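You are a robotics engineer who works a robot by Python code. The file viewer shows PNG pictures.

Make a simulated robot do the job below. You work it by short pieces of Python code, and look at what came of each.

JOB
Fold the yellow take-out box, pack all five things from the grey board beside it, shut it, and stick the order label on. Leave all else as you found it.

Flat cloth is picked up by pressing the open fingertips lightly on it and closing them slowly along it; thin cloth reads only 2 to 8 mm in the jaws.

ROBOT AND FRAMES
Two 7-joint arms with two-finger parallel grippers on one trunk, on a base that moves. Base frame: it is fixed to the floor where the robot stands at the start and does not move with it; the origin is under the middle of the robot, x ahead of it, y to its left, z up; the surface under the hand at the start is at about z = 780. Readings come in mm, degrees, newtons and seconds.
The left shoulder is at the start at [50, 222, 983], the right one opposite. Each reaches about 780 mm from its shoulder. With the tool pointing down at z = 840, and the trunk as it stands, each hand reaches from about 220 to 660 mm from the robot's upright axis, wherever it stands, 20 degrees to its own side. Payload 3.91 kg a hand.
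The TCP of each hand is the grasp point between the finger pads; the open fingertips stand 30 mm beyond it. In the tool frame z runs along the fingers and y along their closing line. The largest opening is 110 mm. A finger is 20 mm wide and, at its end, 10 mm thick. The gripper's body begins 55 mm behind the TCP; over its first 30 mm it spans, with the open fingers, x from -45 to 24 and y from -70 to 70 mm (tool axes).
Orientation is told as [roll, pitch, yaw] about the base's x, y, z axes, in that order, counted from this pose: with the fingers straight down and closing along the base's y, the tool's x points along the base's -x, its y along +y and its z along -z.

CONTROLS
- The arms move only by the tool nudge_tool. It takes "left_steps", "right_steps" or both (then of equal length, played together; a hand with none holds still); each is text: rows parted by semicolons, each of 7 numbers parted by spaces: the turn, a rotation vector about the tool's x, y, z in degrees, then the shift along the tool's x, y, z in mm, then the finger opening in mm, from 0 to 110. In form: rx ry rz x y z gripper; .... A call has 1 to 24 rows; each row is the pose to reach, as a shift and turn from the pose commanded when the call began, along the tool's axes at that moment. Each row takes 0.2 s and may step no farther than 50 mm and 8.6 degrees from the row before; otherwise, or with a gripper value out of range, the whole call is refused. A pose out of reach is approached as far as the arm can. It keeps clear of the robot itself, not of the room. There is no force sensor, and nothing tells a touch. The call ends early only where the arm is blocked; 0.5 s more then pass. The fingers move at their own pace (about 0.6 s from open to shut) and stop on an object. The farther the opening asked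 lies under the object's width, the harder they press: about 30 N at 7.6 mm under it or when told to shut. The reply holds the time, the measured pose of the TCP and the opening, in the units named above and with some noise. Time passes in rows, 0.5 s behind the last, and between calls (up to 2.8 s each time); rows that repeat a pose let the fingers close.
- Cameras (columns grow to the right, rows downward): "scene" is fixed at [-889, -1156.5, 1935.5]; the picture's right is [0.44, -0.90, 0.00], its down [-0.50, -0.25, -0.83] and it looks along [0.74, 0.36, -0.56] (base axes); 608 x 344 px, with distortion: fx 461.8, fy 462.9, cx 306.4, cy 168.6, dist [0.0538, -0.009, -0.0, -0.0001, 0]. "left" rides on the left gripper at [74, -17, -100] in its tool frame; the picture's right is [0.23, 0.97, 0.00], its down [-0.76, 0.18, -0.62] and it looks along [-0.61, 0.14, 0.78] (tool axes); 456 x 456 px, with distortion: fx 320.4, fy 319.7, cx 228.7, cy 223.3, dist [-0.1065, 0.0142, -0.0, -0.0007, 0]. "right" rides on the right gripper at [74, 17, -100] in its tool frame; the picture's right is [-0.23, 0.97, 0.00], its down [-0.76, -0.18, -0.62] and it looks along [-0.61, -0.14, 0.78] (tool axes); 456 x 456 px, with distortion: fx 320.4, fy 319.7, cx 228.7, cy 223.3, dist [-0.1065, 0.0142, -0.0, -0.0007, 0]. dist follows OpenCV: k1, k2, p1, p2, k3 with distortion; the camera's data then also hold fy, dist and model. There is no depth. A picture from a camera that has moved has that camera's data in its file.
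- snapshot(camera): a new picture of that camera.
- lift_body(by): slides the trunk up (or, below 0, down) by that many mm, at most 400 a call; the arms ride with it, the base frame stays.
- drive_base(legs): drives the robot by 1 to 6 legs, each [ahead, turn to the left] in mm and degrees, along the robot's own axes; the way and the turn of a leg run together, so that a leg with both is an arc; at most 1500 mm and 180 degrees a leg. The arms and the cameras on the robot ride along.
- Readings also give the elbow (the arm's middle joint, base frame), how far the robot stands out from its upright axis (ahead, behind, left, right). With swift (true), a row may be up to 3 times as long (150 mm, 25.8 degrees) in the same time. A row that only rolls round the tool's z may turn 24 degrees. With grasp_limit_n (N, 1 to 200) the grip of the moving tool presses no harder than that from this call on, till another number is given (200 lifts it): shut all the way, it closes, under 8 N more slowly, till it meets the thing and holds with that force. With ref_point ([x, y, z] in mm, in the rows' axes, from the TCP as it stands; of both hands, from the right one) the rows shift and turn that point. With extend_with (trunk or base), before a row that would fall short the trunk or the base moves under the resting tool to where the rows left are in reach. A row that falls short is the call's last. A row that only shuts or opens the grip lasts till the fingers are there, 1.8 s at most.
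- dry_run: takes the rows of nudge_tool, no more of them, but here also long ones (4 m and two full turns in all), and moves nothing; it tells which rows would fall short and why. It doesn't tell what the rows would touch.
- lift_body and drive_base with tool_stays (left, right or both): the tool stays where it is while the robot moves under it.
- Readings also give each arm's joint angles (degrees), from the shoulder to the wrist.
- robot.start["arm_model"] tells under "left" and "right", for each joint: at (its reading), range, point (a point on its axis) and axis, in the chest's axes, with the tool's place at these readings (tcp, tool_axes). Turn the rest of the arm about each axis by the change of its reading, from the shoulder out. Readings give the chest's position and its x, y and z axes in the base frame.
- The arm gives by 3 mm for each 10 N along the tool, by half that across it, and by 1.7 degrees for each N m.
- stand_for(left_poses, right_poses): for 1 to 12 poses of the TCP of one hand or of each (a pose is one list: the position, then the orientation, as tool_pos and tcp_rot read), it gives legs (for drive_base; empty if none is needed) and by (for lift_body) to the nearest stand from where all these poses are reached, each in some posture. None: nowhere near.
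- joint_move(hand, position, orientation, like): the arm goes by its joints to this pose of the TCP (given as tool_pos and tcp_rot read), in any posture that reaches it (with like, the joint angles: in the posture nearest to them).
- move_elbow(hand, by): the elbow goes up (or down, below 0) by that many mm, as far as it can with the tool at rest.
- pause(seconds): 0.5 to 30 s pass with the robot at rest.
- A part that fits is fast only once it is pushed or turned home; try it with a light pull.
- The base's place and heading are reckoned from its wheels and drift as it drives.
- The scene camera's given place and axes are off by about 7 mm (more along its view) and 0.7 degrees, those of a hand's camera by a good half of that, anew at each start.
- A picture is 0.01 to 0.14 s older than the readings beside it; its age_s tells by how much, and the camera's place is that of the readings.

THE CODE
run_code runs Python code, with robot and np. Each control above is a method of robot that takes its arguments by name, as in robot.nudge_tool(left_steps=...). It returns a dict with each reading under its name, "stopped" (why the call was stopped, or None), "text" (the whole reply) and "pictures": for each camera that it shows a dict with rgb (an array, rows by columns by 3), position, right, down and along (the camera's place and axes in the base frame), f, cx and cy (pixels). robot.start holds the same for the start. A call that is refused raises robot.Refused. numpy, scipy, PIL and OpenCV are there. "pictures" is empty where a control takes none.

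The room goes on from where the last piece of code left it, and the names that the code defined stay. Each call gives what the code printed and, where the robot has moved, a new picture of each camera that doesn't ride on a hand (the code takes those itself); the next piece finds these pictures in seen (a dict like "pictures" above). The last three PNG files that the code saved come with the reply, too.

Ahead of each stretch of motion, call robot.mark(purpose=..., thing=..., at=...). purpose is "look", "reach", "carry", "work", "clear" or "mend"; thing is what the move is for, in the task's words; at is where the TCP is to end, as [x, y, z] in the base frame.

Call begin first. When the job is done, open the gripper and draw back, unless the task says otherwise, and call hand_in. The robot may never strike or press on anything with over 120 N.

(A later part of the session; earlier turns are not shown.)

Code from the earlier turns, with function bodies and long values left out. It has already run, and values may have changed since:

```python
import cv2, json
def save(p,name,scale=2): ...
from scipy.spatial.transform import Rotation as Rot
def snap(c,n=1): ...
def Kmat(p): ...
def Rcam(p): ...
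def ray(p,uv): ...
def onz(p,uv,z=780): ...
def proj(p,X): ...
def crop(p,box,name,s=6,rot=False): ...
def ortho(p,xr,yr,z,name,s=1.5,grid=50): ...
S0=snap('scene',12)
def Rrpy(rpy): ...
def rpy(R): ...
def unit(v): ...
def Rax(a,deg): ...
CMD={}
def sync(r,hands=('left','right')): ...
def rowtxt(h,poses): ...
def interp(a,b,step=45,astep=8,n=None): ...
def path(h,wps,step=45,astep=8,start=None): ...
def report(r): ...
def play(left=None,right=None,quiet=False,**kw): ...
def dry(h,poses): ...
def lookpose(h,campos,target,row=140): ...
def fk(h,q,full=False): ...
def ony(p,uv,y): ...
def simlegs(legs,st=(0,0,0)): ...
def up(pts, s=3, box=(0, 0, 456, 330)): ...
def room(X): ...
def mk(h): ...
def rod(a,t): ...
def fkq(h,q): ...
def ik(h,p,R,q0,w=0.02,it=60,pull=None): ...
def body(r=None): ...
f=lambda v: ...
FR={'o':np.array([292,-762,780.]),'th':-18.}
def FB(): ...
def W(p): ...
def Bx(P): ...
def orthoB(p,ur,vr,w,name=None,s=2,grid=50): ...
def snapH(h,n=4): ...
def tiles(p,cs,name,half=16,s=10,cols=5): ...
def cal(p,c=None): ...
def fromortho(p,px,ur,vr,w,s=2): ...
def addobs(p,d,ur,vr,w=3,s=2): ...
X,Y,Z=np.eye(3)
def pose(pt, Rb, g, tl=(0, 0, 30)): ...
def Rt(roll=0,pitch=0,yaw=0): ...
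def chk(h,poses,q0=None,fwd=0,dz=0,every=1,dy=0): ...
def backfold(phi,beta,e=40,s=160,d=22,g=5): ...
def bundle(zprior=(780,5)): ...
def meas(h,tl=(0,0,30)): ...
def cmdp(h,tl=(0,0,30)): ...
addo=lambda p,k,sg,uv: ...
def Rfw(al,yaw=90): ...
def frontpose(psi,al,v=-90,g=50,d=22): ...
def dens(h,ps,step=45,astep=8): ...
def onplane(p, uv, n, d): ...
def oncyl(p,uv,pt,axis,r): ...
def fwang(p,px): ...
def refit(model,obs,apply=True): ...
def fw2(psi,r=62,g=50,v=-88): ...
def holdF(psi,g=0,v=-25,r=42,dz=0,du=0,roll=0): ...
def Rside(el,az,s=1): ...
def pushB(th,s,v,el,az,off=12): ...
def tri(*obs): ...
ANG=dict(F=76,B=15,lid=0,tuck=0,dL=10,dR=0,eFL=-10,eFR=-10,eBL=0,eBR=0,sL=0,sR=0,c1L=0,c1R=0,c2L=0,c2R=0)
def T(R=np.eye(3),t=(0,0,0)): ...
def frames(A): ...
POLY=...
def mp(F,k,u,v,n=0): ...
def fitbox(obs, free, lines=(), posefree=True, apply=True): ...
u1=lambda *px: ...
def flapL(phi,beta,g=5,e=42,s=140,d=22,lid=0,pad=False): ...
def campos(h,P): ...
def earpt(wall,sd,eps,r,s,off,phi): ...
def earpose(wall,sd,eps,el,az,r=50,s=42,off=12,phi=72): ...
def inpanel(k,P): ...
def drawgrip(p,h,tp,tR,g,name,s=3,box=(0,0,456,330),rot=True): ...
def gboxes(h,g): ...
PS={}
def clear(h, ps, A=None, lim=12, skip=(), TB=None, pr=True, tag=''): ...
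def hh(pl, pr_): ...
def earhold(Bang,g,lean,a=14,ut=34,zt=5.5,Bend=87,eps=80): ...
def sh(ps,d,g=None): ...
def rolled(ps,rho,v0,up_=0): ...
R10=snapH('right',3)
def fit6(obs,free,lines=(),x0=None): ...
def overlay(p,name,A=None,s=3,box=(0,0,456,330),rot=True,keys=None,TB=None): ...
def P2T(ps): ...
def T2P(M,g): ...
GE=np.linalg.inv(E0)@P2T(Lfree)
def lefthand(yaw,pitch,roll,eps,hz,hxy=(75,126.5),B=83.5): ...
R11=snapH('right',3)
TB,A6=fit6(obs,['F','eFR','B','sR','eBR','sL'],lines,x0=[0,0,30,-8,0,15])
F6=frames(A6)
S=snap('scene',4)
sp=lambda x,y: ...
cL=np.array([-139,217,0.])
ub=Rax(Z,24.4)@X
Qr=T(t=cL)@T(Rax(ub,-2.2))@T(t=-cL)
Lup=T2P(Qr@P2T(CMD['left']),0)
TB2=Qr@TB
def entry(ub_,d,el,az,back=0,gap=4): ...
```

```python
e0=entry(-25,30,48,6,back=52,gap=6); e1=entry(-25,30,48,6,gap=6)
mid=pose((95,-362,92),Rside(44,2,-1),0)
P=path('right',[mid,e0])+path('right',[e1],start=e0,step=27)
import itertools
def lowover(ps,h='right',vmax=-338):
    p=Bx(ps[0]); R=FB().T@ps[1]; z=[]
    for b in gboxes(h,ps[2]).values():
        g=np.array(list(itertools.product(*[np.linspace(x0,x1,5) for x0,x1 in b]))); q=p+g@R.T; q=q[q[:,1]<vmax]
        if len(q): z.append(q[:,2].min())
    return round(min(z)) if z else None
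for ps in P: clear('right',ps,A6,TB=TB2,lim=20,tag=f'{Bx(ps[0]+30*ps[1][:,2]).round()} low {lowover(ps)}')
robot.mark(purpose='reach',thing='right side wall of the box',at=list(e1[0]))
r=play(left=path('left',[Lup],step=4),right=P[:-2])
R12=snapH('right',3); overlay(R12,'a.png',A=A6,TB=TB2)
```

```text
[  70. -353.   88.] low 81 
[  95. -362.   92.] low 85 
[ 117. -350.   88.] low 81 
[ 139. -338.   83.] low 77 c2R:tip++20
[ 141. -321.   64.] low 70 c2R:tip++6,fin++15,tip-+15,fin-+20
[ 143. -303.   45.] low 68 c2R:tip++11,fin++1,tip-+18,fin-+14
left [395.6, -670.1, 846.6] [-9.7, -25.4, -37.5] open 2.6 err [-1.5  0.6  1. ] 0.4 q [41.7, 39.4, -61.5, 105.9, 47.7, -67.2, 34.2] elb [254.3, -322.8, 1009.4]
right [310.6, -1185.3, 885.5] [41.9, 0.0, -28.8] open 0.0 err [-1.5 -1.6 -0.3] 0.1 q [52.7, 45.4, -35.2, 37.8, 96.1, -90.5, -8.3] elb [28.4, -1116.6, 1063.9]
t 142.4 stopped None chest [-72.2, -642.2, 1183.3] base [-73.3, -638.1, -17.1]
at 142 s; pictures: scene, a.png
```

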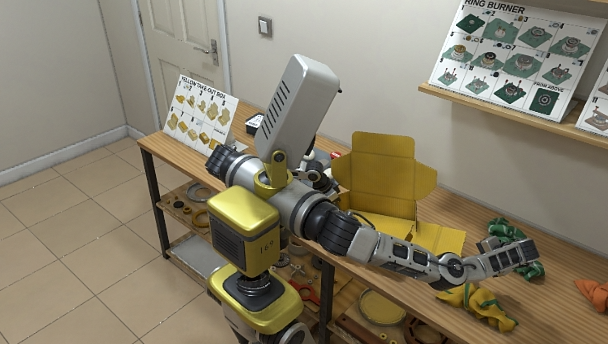

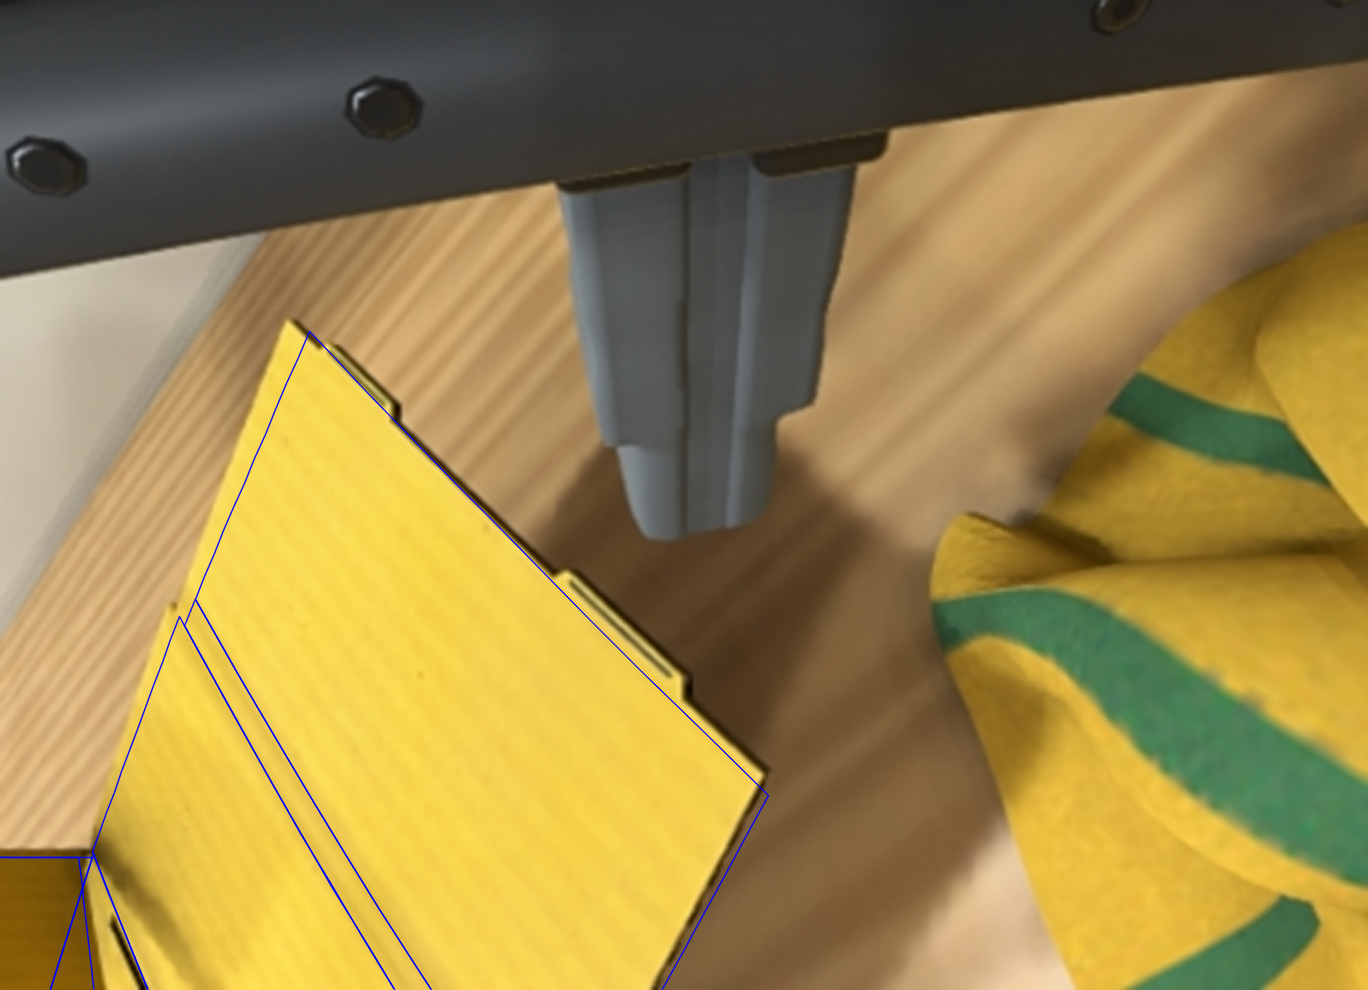

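```python
def gap(h,ps,k,A,TBm=None,parts=None):
    M=frames(A)[k]; M=M if TBm is None else TBm@M
    p=Bx(ps[0]); R=FB().T@ps[1]; a=np.array(POLY[k],np.float32)
    q=((PSD[k]@M.T)[:,:3]-p)@R; m=1e9
    for n,b in gboxes(h,ps[2]).items():
        if parts and n not in parts: continue
        b=np.array(b,float); d=np.maximum(b[:,0]-q,q-b[:,1]); m=min(m,(np.linalg.norm(np.maximum(d,0),axis=1)+np.minimum(d.max(1),0)).min())
    return m-1.5
PSD={}
for k,pl in POLY.items():
    a=np.array(pl,np.float32); g=np.array([(u,v) for u in np.arange(a[:,0].min(),a[:,0].max(),2.5) for v in np.arange(a[:,1].min(),a[:,1].max(),2.5) if cv2.pointPolygonTest(a,(float(u),float(v)),False)>0])
    PSD[k]=np.vstack([PS[k],np.c_[g,np.zeros(len(g)),np.ones(len(g))]])
def touch(h,R,g,k,uv,A,TBm=None,side=-1,tl=(0,0,30),parts=None,want=0.3):
    # pose with tool point tl over panel point uv, backed off along the panel's normal till it just touches
    A=dict(ANG,**A); M=frames(A)[k]; M=M if TBm is None else TBm@M
    n=70.
    for it in range(40):
        ps=pose((M@[uv[0],uv[1],side*n,1])[:3],R,g,tl=tl); d=gap(h,ps,k,A,TBm,parts)-want
        if d<0.15: break
        n-=d
    return ps
def slerpT(Ma,Mb,t,ref):
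    ref=np.r_[ref,1]; R=Ma[:3,:3]@Rot.from_rotvec(Rot.from_matrix(Ma[:3,:3].T@Mb[:3,:3]).as_rotvec()*t).as_matrix()
    p=(1-t)*(Ma@ref)[:3]+t*(Mb@ref)[:3]; return T(R,p-R@ref[:3])
Lf,TBf=lefthand(24.4,0,0,95,1.5,hxy=(72,125))
hpH=(np.linalg.inv(GE)@[81.5,126.5,0,1])[:3]
n=7; PL=[T2P(slerpT(P2T(Lup),P2T(Lf),t,hpH),0) for t in np.arange(1,n+1)/n]; PL.append(sh(Lf,(0,0,-8.5)))
PR=[]
for i,t in enumerate(np.arange(1,n+1)/n):
    TBi=slerpT(TB2,TBf,t,[81.5,126.5,1.5]); sg=32*t; vt=-284+17*t
    ps=touch('right',Rside(48-3*t,6-8*t,-1),0,'c2R',(-20+5*t,vt),dict(sR=sg),TBi); PR.append(ps)
    clear('right',ps,dict(sR=sg),TB=TBi,tag=f'{sg:.0f} {Bx(ps[0]+30*ps[1][:,2]).round()} low {lowover(ps)}')
clear('left',Lf,dict(B=83.5,eBL=95,eFL=75,F=64),TB=TBf)
chk('left',PL,every=3); chk('right',P[-2:]+PR,every=2); dry('left',PL); dry('right',P[-2:]+PR)
```

```text
5 [ 147. -292.   46.] low 70 c2R:fin++0
9 [ 146. -290.   48.] low 71 c2R:fin++0
14 [ 145. -287.   49.] low 71 c2R:fin++0
18 [ 145. -284.   50.] low 72 c2R:fin++0
23 [ 144. -279.   51.] low 71 c2R:fin++0
27 [ 144. -274.   51.] low 71 c2R:tip++11,fin++0
32 [ 144. -268.   51.] low 70 c2R:tip++10,fin++0
 base:tip++0,tip-+0 eBL:tip+-5,fin+-6,blk+-5,tip-+2,fin-+2,blk-+3,body+10 sL:tip++0,tip-+8 table:tip++3,tip-+3
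0 [ 34.  32. -52. 105.  39. -77.  37.] err 0.0 0.0 elb [ 206.  368. -208.]
3 [ 24.  11. -38. 100.  15. -96.  43.] err 0.0 0.0 elb [ 185.  266. -262.]
6 [  24.   -7.  -30.   86.   -6. -103.   51.] err 0.0 0.0 elb [ 184.  179. -263.]
7 [  22.   -8.  -28.   85.   -8. -101.   50.] err 0.0 0.0 elb [ 178.  172. -265.]
0 [ 48.  40. -22.  38.  84. -92.  -8.] err 0.0 0.0 elb [ 237. -407. -141.]
2 [ 47.  31.  -6.  36.  67. -94. -10.] err 0.0 0.0 elb [ 251. -375. -159.]
4 [ 49.  28.   1.  34.  59. -98. -14.] err 0.0 0.0 elb [ 260. -364. -158.]
6 [  50.   26.    5.   32.   54. -100.  -17.] err 0.0 0.0 elb [ 267. -356. -154.]
8 [  52.   25.    7.   29.   51. -101.  -19.] err 0.0 0.0 elb [ 275. -349. -150.]
every row is in reach
every row is in reach
at 142 s; pictures: scene
```

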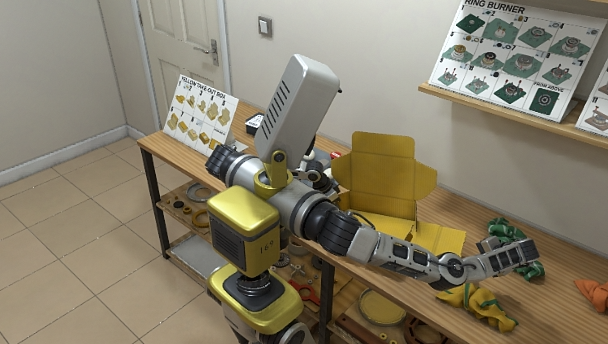

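```python
r=play(right=P[-2:],quiet=True)
robot.mark(purpose='work',thing='right side wall of the box',at=list(PR[-1][0]))
r=play(left=PL,right=PR)
print(meas('left'),cmdp('left'),meas('right'),cmdp('right'))
R13=snapH('right',3); overlay(R13,'a.png',A=dict(ANG,sR=32),TB=TBf)
L15=snapH('left',3); overlay(L15,'b.png',A=dict(ANG,sR=32,eBL=95),TB=TBf)
```

```text
left [383.4, -724.6, 813.5] [1.1, -15.2, 6.2] open 2.6 err [-1.3 -0.9  7.4] 1.5 q [43.5, 13.0, -63.2, 86.7, 28.6, -96.2, 81.0] elb [257.7, -459.7, 975.2]
right [344.9, -1123.5, 851.3] [44.7, -0.1, -21.0] open 0.0 err [-1.3 -0.3 -1. ] 0.3 q [54.9, 35.1, -36.8, 29.5, 93.8, -90.4, -15.6] elb [66.9, -1084.5, 1050.6]
t 145.8 stopped None chest [-74.5, -642.5, 1182.7] base [-73.3, -638.0, -17.1]
[30.87230666 97.08632847  4.55484039] [31.08434699 98.2580641  -3.04115015] [ 143.17021847 -268.6549365    49.97604826] [ 144.17644312 -267.70919345   51.03922554]
at 146 s; pictures: scene, a.png, b.png
```

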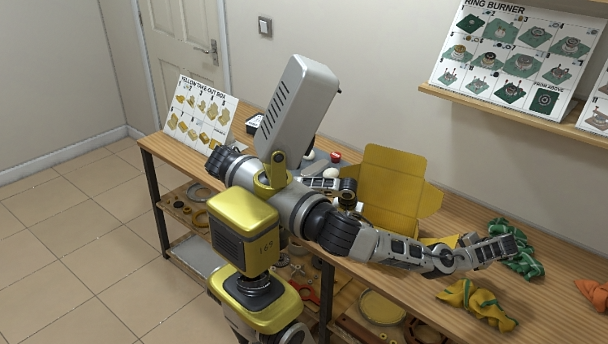

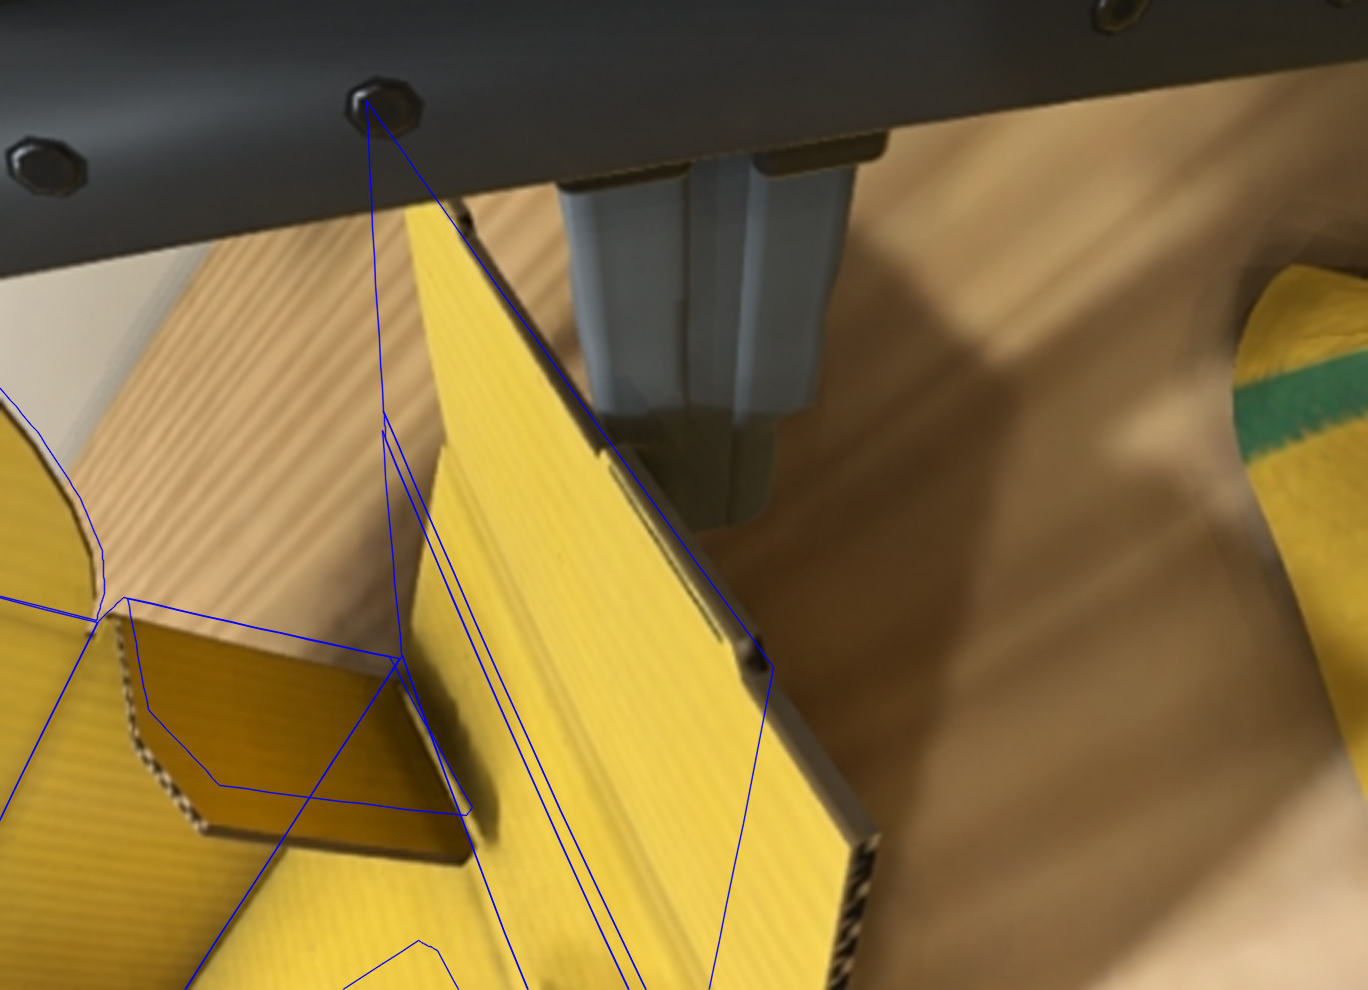

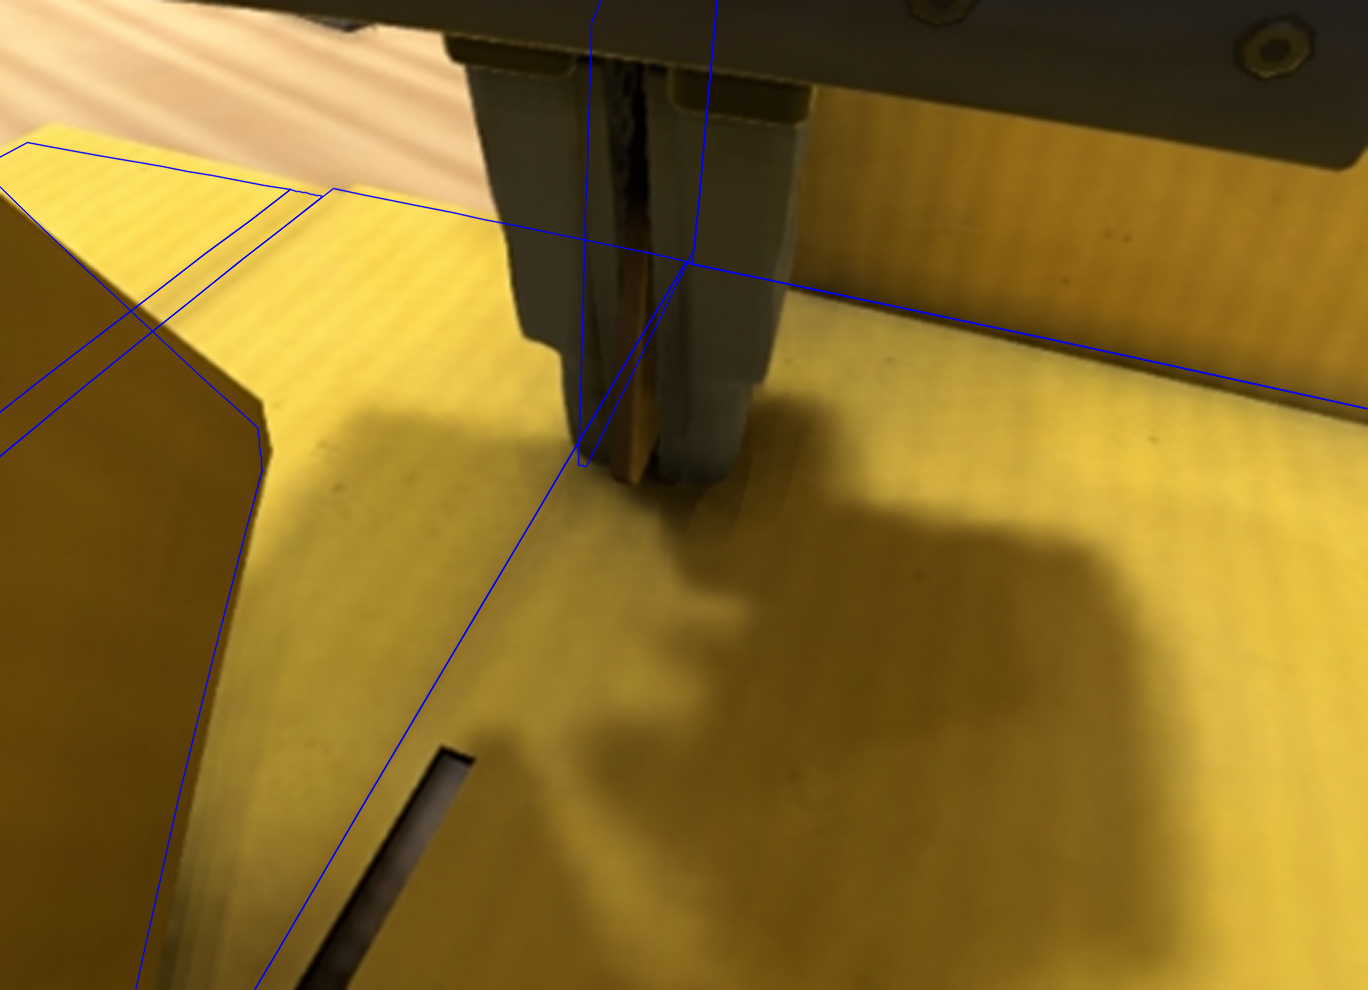

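```python
obs=[(L15,u1(458,753),'base',(-26.5,122.5,1.5)),(L15,u1(358,186),'sL',(82,211,1.5)),(L15,u1(55,124),'c2L',(75.2,298,1.5)),
(R13,u1(865,840),'c2R',(-75.2,-298,0)),(R13,u1(443,447),'sR',(82,-211,1.5)),(R13,u1(399,680),'base',(81.5,-128,1.5)),(R13,u1(98,622),'B',(164,-117,1.5)),(R13,u1(203,828),'eBR',(145,-201.5,0)),(R13,u1(470,857),'eBR',(86.5,-200,0)),(R13,u1(600,456),'c2R',(-27,-298,1.5))]
lines=[(L15,u1(1360,422),'base',(80,100,1.5),(80,-100,1.5)),(L15,u1(790,292),'base',(80,100,1.5),(80,-100,1.5)),(L15,u1(325,985),'base',(0,122.5,1.5),(-50,122.5,1.5)),
(R13,u1(405,207),'c2R',(78,-219.5,1.5),(75.2,-298,1.5)),(R13,u1(445,420),'c2R',(78,-219.5,1.5),(75.2,-298,1.5)),(R13,u1(826,985),'c2R',(-78,-219.5,1.5),(-75.2,-298,1.5)),(R13,u1(455,228),'c2R',(70,-298,1.5),(-70,-298,1.5)),(R13,u1(190,985),'base',(80,100,1.5),(80,-100,1.5))]
ANG.update(sR=20,c1R=15)
TB,A6=fit6(obs,['B','sR','c1R','c2R','eBR','sL'],lines,x0=[46,-25,0,0,0,24])
overlay(R13,'a.png',A=A6,TB=TB)
S=snap('scene',4); overlay(S,'b.png',s=5,box=(300,110,560,330),rot=False,A=A6,TB=TB)
```

```text
pose [ 45.7 -27.2   0.1  -0.7  -0.1  22.2] sd [0.9 1.3 1.5 0.3 0.5 0.2] {'B': (81.2, 0.6), 'sR': (22.6, 0.9), 'c1R': (10.1, 10.0), 'c2R': (6.7, 10.0), 'eBR': (76.2, 1.0), 'sL': (1.4, 0.7)} max res 3.0
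at 146 s; pictures: a.png, b.png
```

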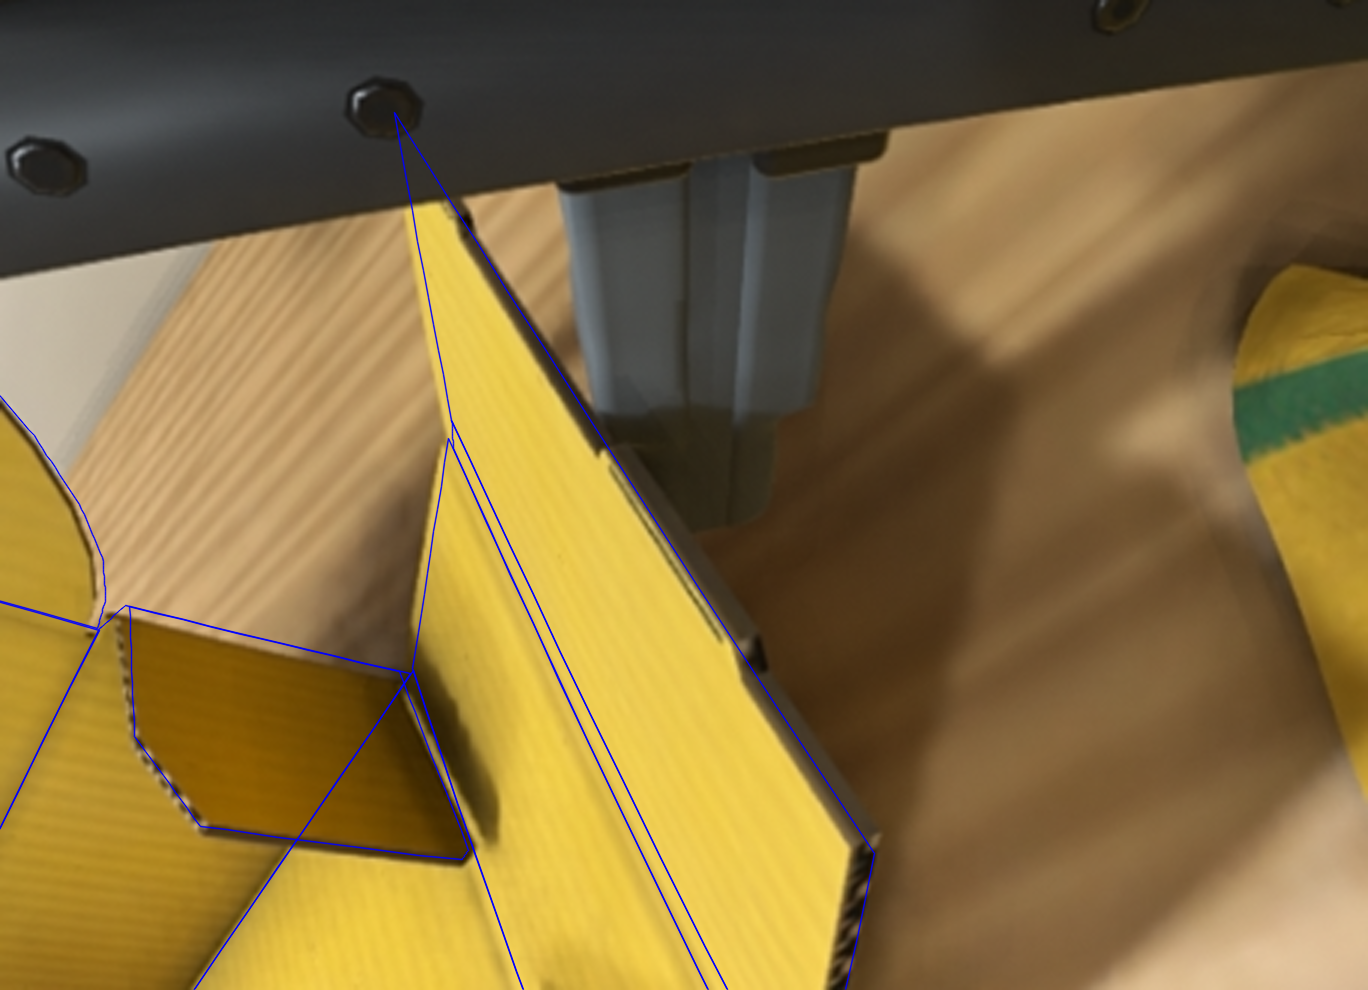

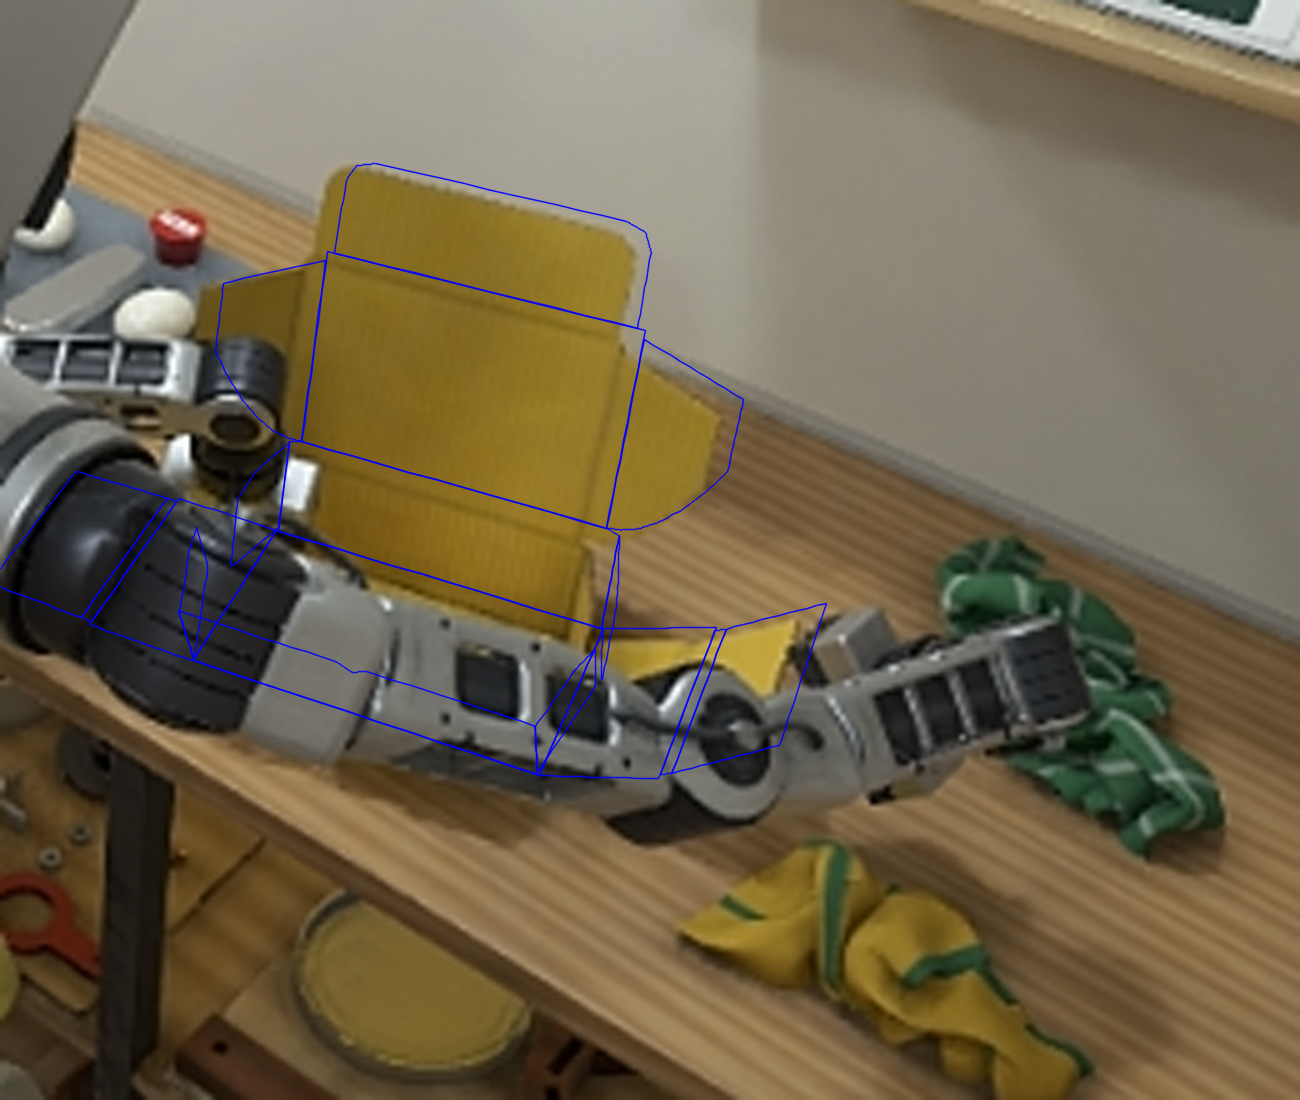

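```python
FR['o']=W([45.7,-27.2,0]); FR['th']+=22.2; ANG.update(A6); ANG.update(eBL=95,F=64,eFR=77,sL=0)
def wallpose(h,sg,c1,c2,el,az,vt,g,u=-12):
    s=1 if h=='left' else -1; n='L' if s>0 else 'R'
    A={'s'+n:sg,'c1'+n:c1,'c2'+n:c2}
    return touch(h,Rside(el,az,s),g,'c2'+n,(u,s*vt),A,tl=(0,-s*(g/2+5),30)),A
SQ=[(35,12,11,47,19,266,0),(48,17,15,52,17,264,0),(60,22,19,58,14,262,0),(72,27,24,65,11,262,6),(82,33,29,72,8,262,30),(89,39,35,79,5,262,60),(91,47,43,86,2,262,90)]
PR=[]
for q_ in SQ:
    ps,A=wallpose('right',*q_); PR.append(ps); A.update(eFR=max(77,q_[0]),eBR=max(76,q_[0]))
    clear('right',ps,A,lim=15,tag=f'{q_[0]} {Bx(ps[0]+30*ps[1][:,2]).round()} {hh(CMD["left"],ps)[0]}')
P=path('right',PR,step=40,astep=8.4); print(len(P)); chk('right',P,every=2); dry('right',P)
```

```text
35 [ -13. -239.   86.] 282 c2R:tip++3,fin++1,tip-+11,fin-+15
48 [ -13. -207.  110.] 249 c2R:tip++2,fin++6,tip-+9
60 [ -13. -174.  122.] 216 c2R:tip++2,fin++11,tip-+8
72 [ -13. -141.  124.] 180 c2R:tip++1,tip-+9
82 [ -15. -123.  114.] 150 c2R:tip++1,tip-+13
89 [ -15. -119.   99.] 130 c2R:tip++0
91 [ -14. -128.   88.] 120 c2R:tip++0
9
0 [ 48.  35. -23.  42.  83. -95.  -8.] err 0.0 0.0 elb [ 248. -387. -151.]
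2 [  42.   32.  -10.   60.   72. -103.    2.] err 0.0 0.0 elb [ 235. -376. -177.]
4 [  41.   27.  -10.   75.   63. -109.   12.] err 0.0 0.0 elb [ 239. -353. -190.]
6 [  41.   23.  -21.   85.   54. -112.   19.] err 0.0 0.0 elb [ 247. -332. -195.]
8 [  43.   22.  -30.   85.   43. -112.   16.] err 0.0 0.0 elb [ 252. -325. -194.]
every row is in reach
at 146 s; pictures: scene
```

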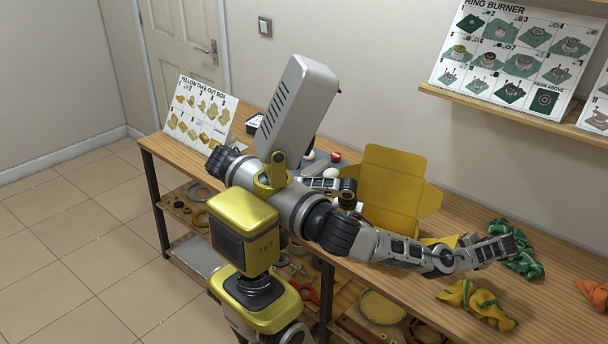

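```python
robot.mark(purpose='work',thing='right side wall of the box',at=list(PR[-1][0]))
r=play(right=path('right',PR[:4],step=40,astep=8.4))
R14=snapH('right',3); overlay(R14,'a.png',A=dict(ANG,sR=72,c1R=27,c2R=24))
S=snap('scene',4); overlay(S,'b.png',s=5,box=(300,110,560,330),rot=False,A=dict(ANG,sR=72,c1R=27,c2R=24))
```

```text
left [383.6, -725.0, 813.5] [1.1, -15.2, 6.1] open 2.6 err [-1.1 -1.3  7.4] 1.4 q [43.6, 12.9, -63.2, 86.6, 28.7, -96.1, 80.9] elb [257.7, -459.7, 975.2]
right [336.5, -996.4, 932.2] [25.0, -0.2, -11.7] open 5.9 err [-2.4  0.4  0.8] 0.2 q [53.0, 42.6, -46.4, 82.6, 84.3, -91.4, 24.2] elb [37.7, -1110.3, 1056.0]
t 147.5 stopped None chest [-74.4, -642.6, 1182.8] base [-73.3, -638.1, -17.1]
at 148 s; pictures: scene, a.png, b.png
```

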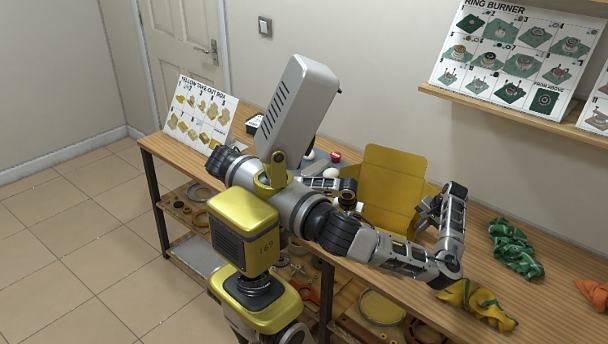

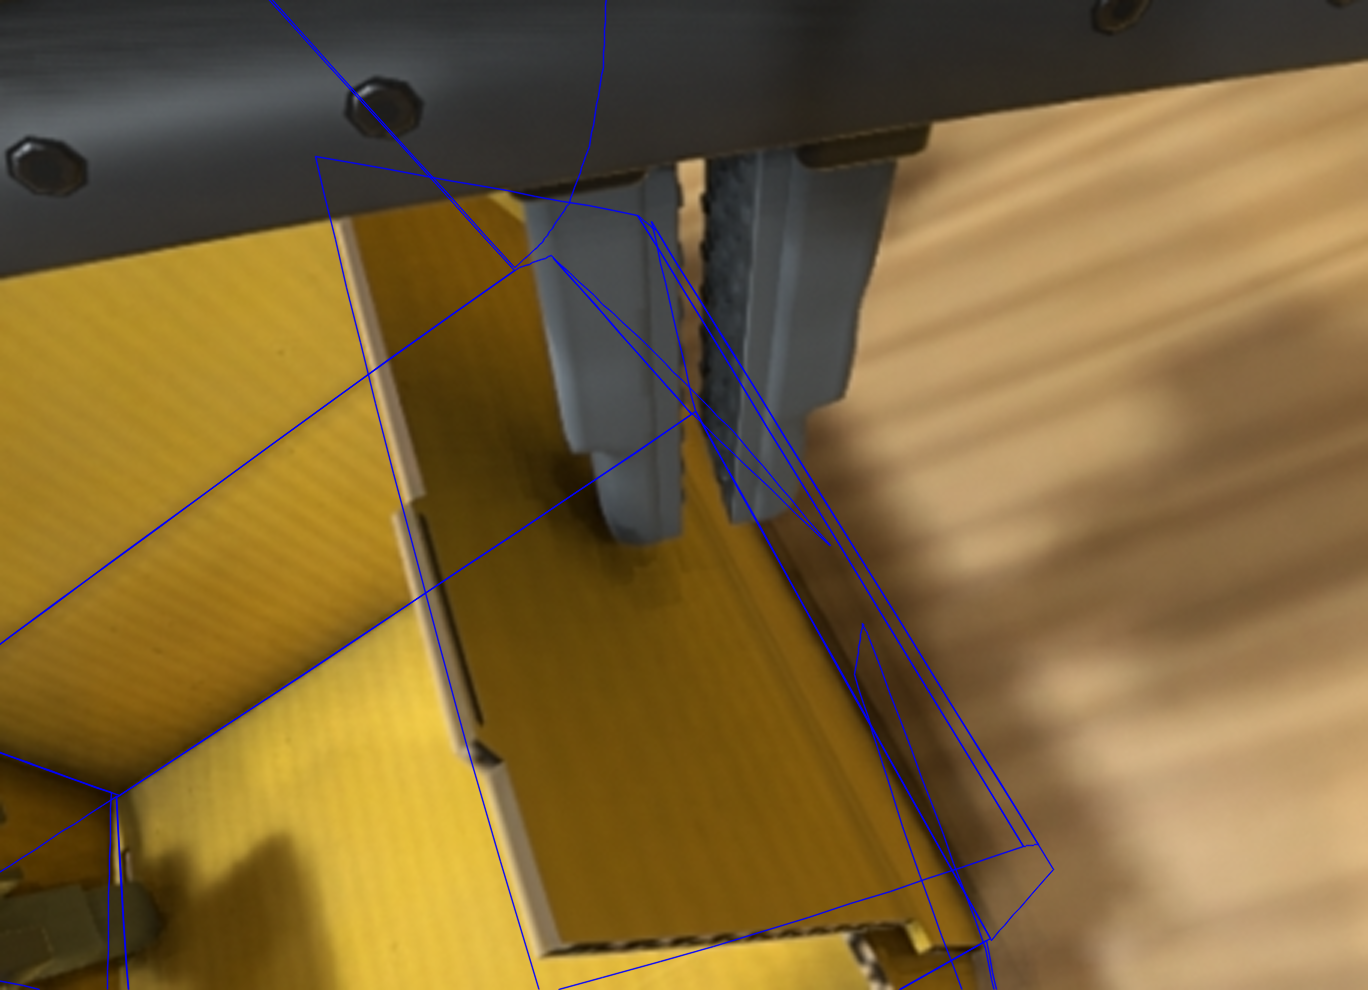

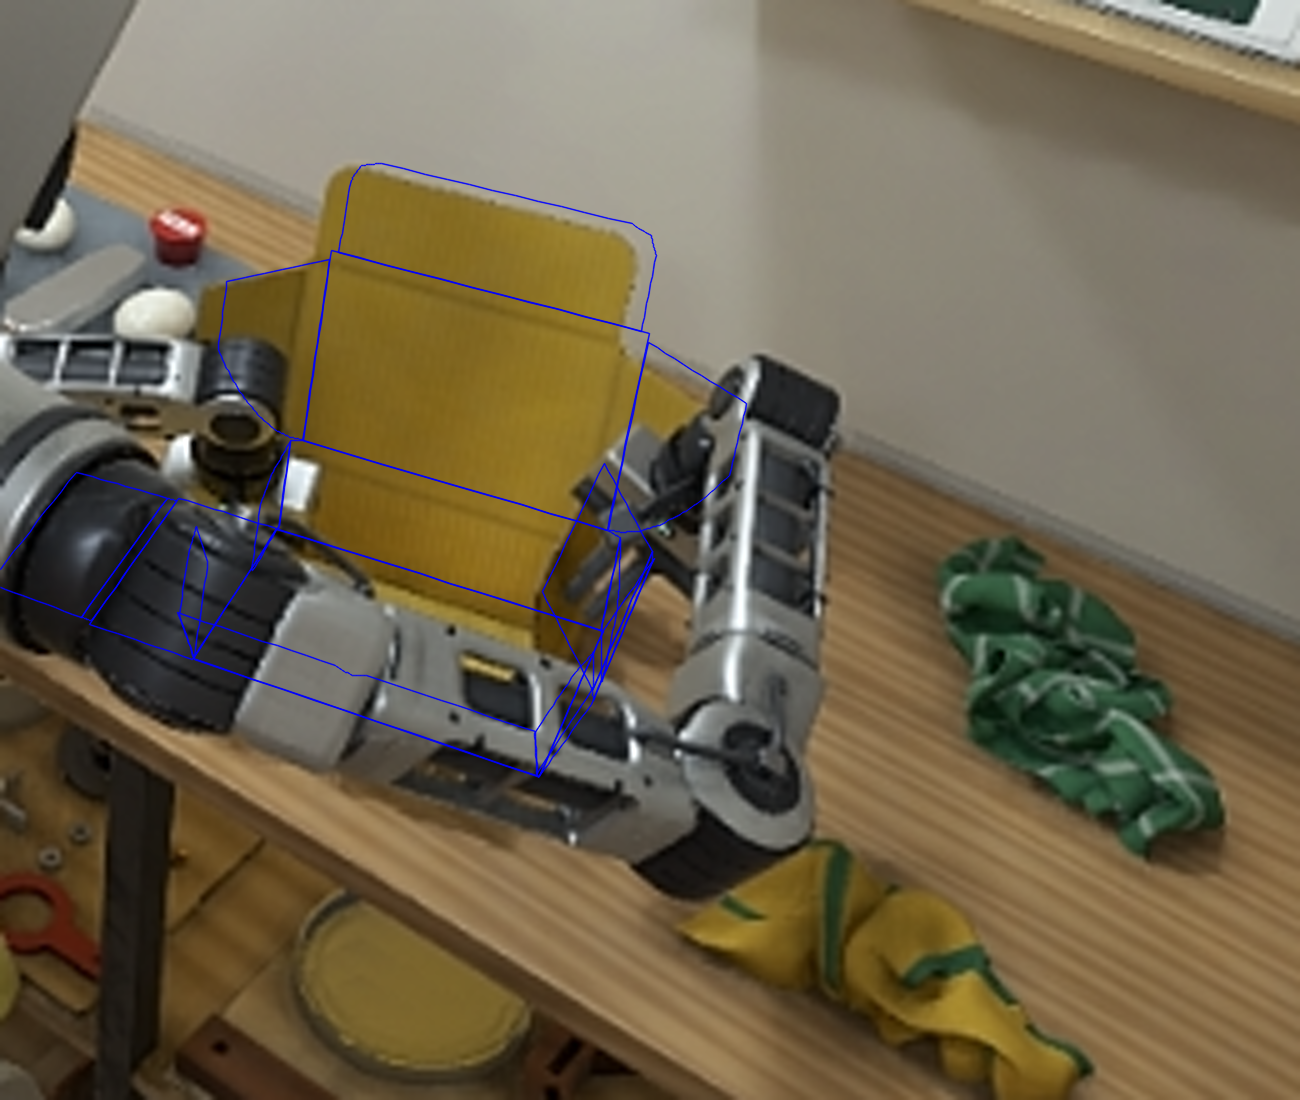

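```python
obs=[(R14,u1(552,950),'c2R',(-75.2,-298,0)),(R14,u1(932,950),'sR',(-82,-211,-1.5)),(R14,u1(425,495),'c2R',(-27,-298,-1.5)),(R14,u1(117,797),'base',(80,126,1.5))]
lines=[(R14,u1(355,220),'c2R',(70,-298,-1.5),(-70,-298,-1.5)),(R14,u1(900,922),'c2R',(-78,-219.5,-1.5),(-75.2,-298,-1.5)),(R14,u1(420,598),'base',(80,100,1.5),(80,-100,1.5))]
ANG.update(sR=80,c1R=15,c2R=12)
fitbox(obs,['sR','c1R'],lines,posefree=False)
M=frames(ANG)['c2R']; print('inner tip in panel',(np.linalg.inv(M)@np.r_[meas('right',(0,8,30)),1]).round(1))
SQ=[(89,24,21,72,8,259,30),(91,35,31,79,5,260,60),(91,47,43,86,2,261,90)]
PR=[]
for q_ in SQ:
    ps,A=wallpose('right',*q_); PR.append(ps); A.update(eFR=90,eBR=90)
    clear('right',ps,A,lim=15,tag=f'{q_[0]} {Bx(ps[0]+30*ps[1][:,2]).round()}')
r=play(right=path('right',PR,step=20,astep=8.4))
R15=snapH('right',3); overlay(R15,'a.png',A=dict(ANG,sR=91,c1R=47,c2R=43,eFR=90,eBR=90,F=78))
S=snap('scene',4); crop(S,(340,150,480,290),'b.png',s=7)
```

```text
shift [-0. -0. -0.] sd [0. 0. 0.] {'sR': (88.3, 0.7), 'c1R': (-3.1, 1.4)} max res 1.4
inner tip in panel [ -14.3 -254.4   -6.9    1. ]
89 [ -15. -121.  118.] c2R:tip++1
91 [ -15. -120.  103.] c2R:tip++1
91 [ -14. -129.   88.] c2R:tip++0
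left [383.6, -725.0, 813.5] [1.1, -15.2, 6.1] open 2.6 err [-1.1 -1.3  7.4] 1.4 q [43.6, 12.8, -63.2, 86.3, 28.7, -96.0, 80.7] elb [256.1, -458.2, 975.2]
right [341.6, -970.1, 907.6] [6.0, -0.6, -2.4] open 91.4 err [0.4 3.8 9.5] 2.1 q [57.8, 36.2, -57.6, 86.1, 68.7, -96.1, 26.4] elb [71.5, -1088.4, 1060.1]
t 148.8 stopped None chest [-73.8, -641.4, 1182.7] base [-73.3, -638.0, -17.1]
at 149 s; pictures: scene, a.png, b.png
```

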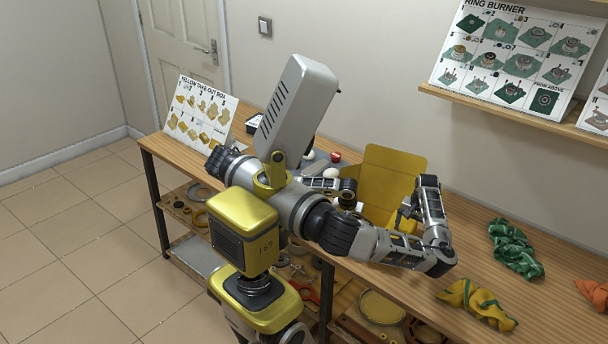

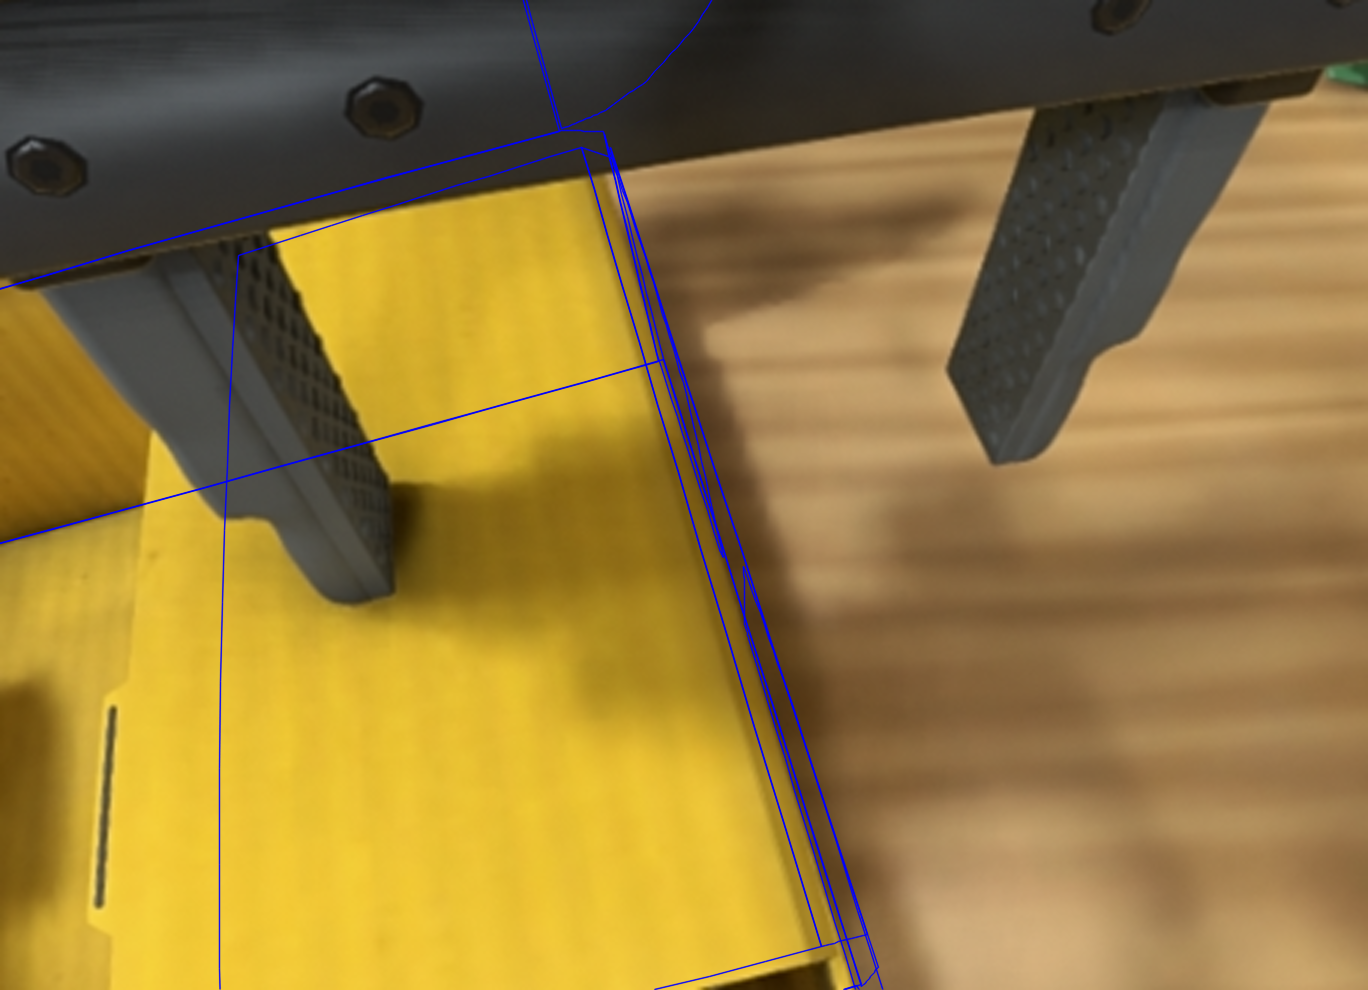

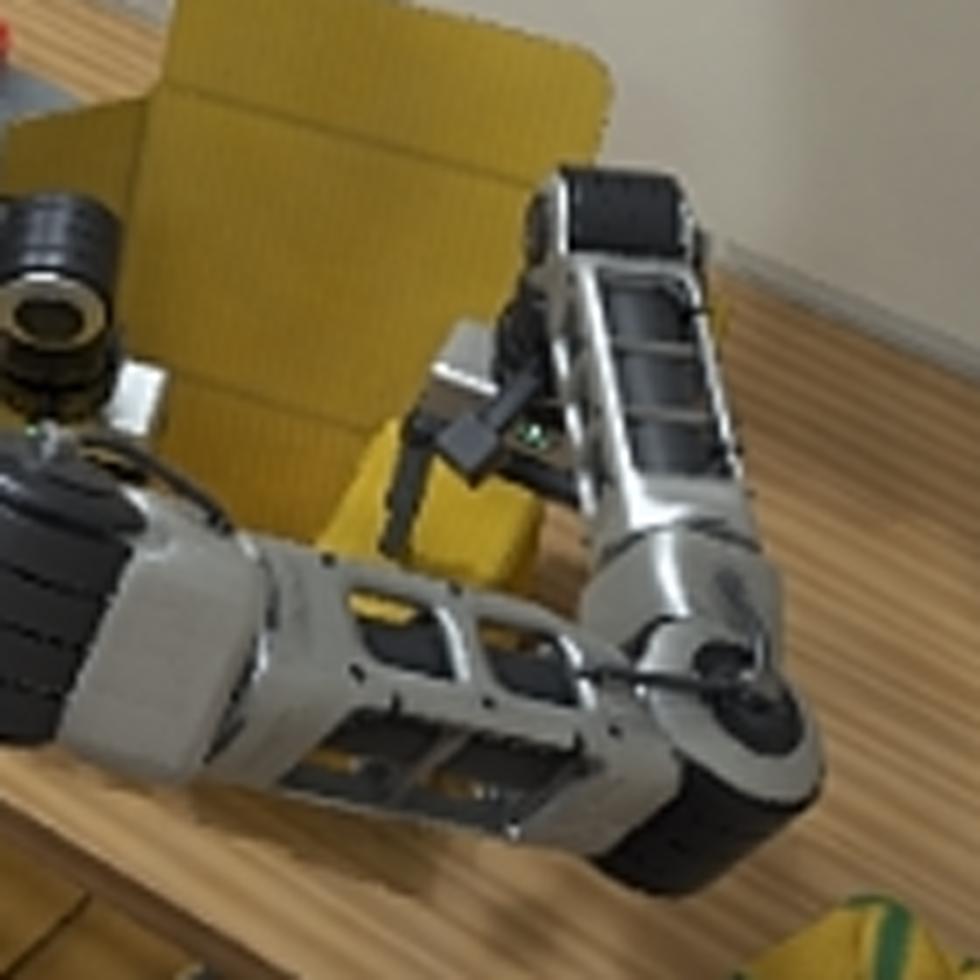

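```python
L16=snapH('left',3); overlay(L16,'a.png',A=dict(ANG,F=64,eFL=75))
crop(R15,(0,0,456,456),'b.png',s=2.5,rot=True)
obs=[(R15,u1(830,958),'c2R',(-78,-219.5,-1.5)),(R15,u1(130,685),'c2R',(-27,-298,-1.5)),(R15,u1(112,935),'c2R',(-59,-298,-1.5))]
lines=[(R15,u1(152,432),'c2R',(70,-298,-1.5),(-70,-298,-1.5)),(R15,u1(700,989),'c2R',(-78,-219.5,-1.5),(-75.2,-298,-1.5)),(R15,u1(590,180),'c2R',(70,-219.5,-1.5),(-70,-219.5,-1.5)),(R15,u1(3,541),'base',(80,100,1.5),(80,-100,1.5))]
ANG.update(sR=91,c1R=40,c2R=40)
fitbox(obs,['sR','c1R','c2R'],lines,posefree=False)
M=frames(ANG)['c2R']; print('inner tip',meas('right',(0,50,30)).round(1),'in panel',(np.linalg.inv(M)@np.r_[meas('right',(0,50,30)),1]).round(1))
overlay(R15,'c.png')
```

```text
shift [-0.  0. -0.] sd [0. 0. 0.] {'sR': (95.8, 13.6), 'c1R': (1.0, 147.0), 'c2R': (69.1, 133.8)} max res 2.0
inner tip [-11.6 -74.  103. ] in panel [ -11.6 -265.3    0.6    1. ]
at 149 s; pictures: a.png, b.png, c.png
```

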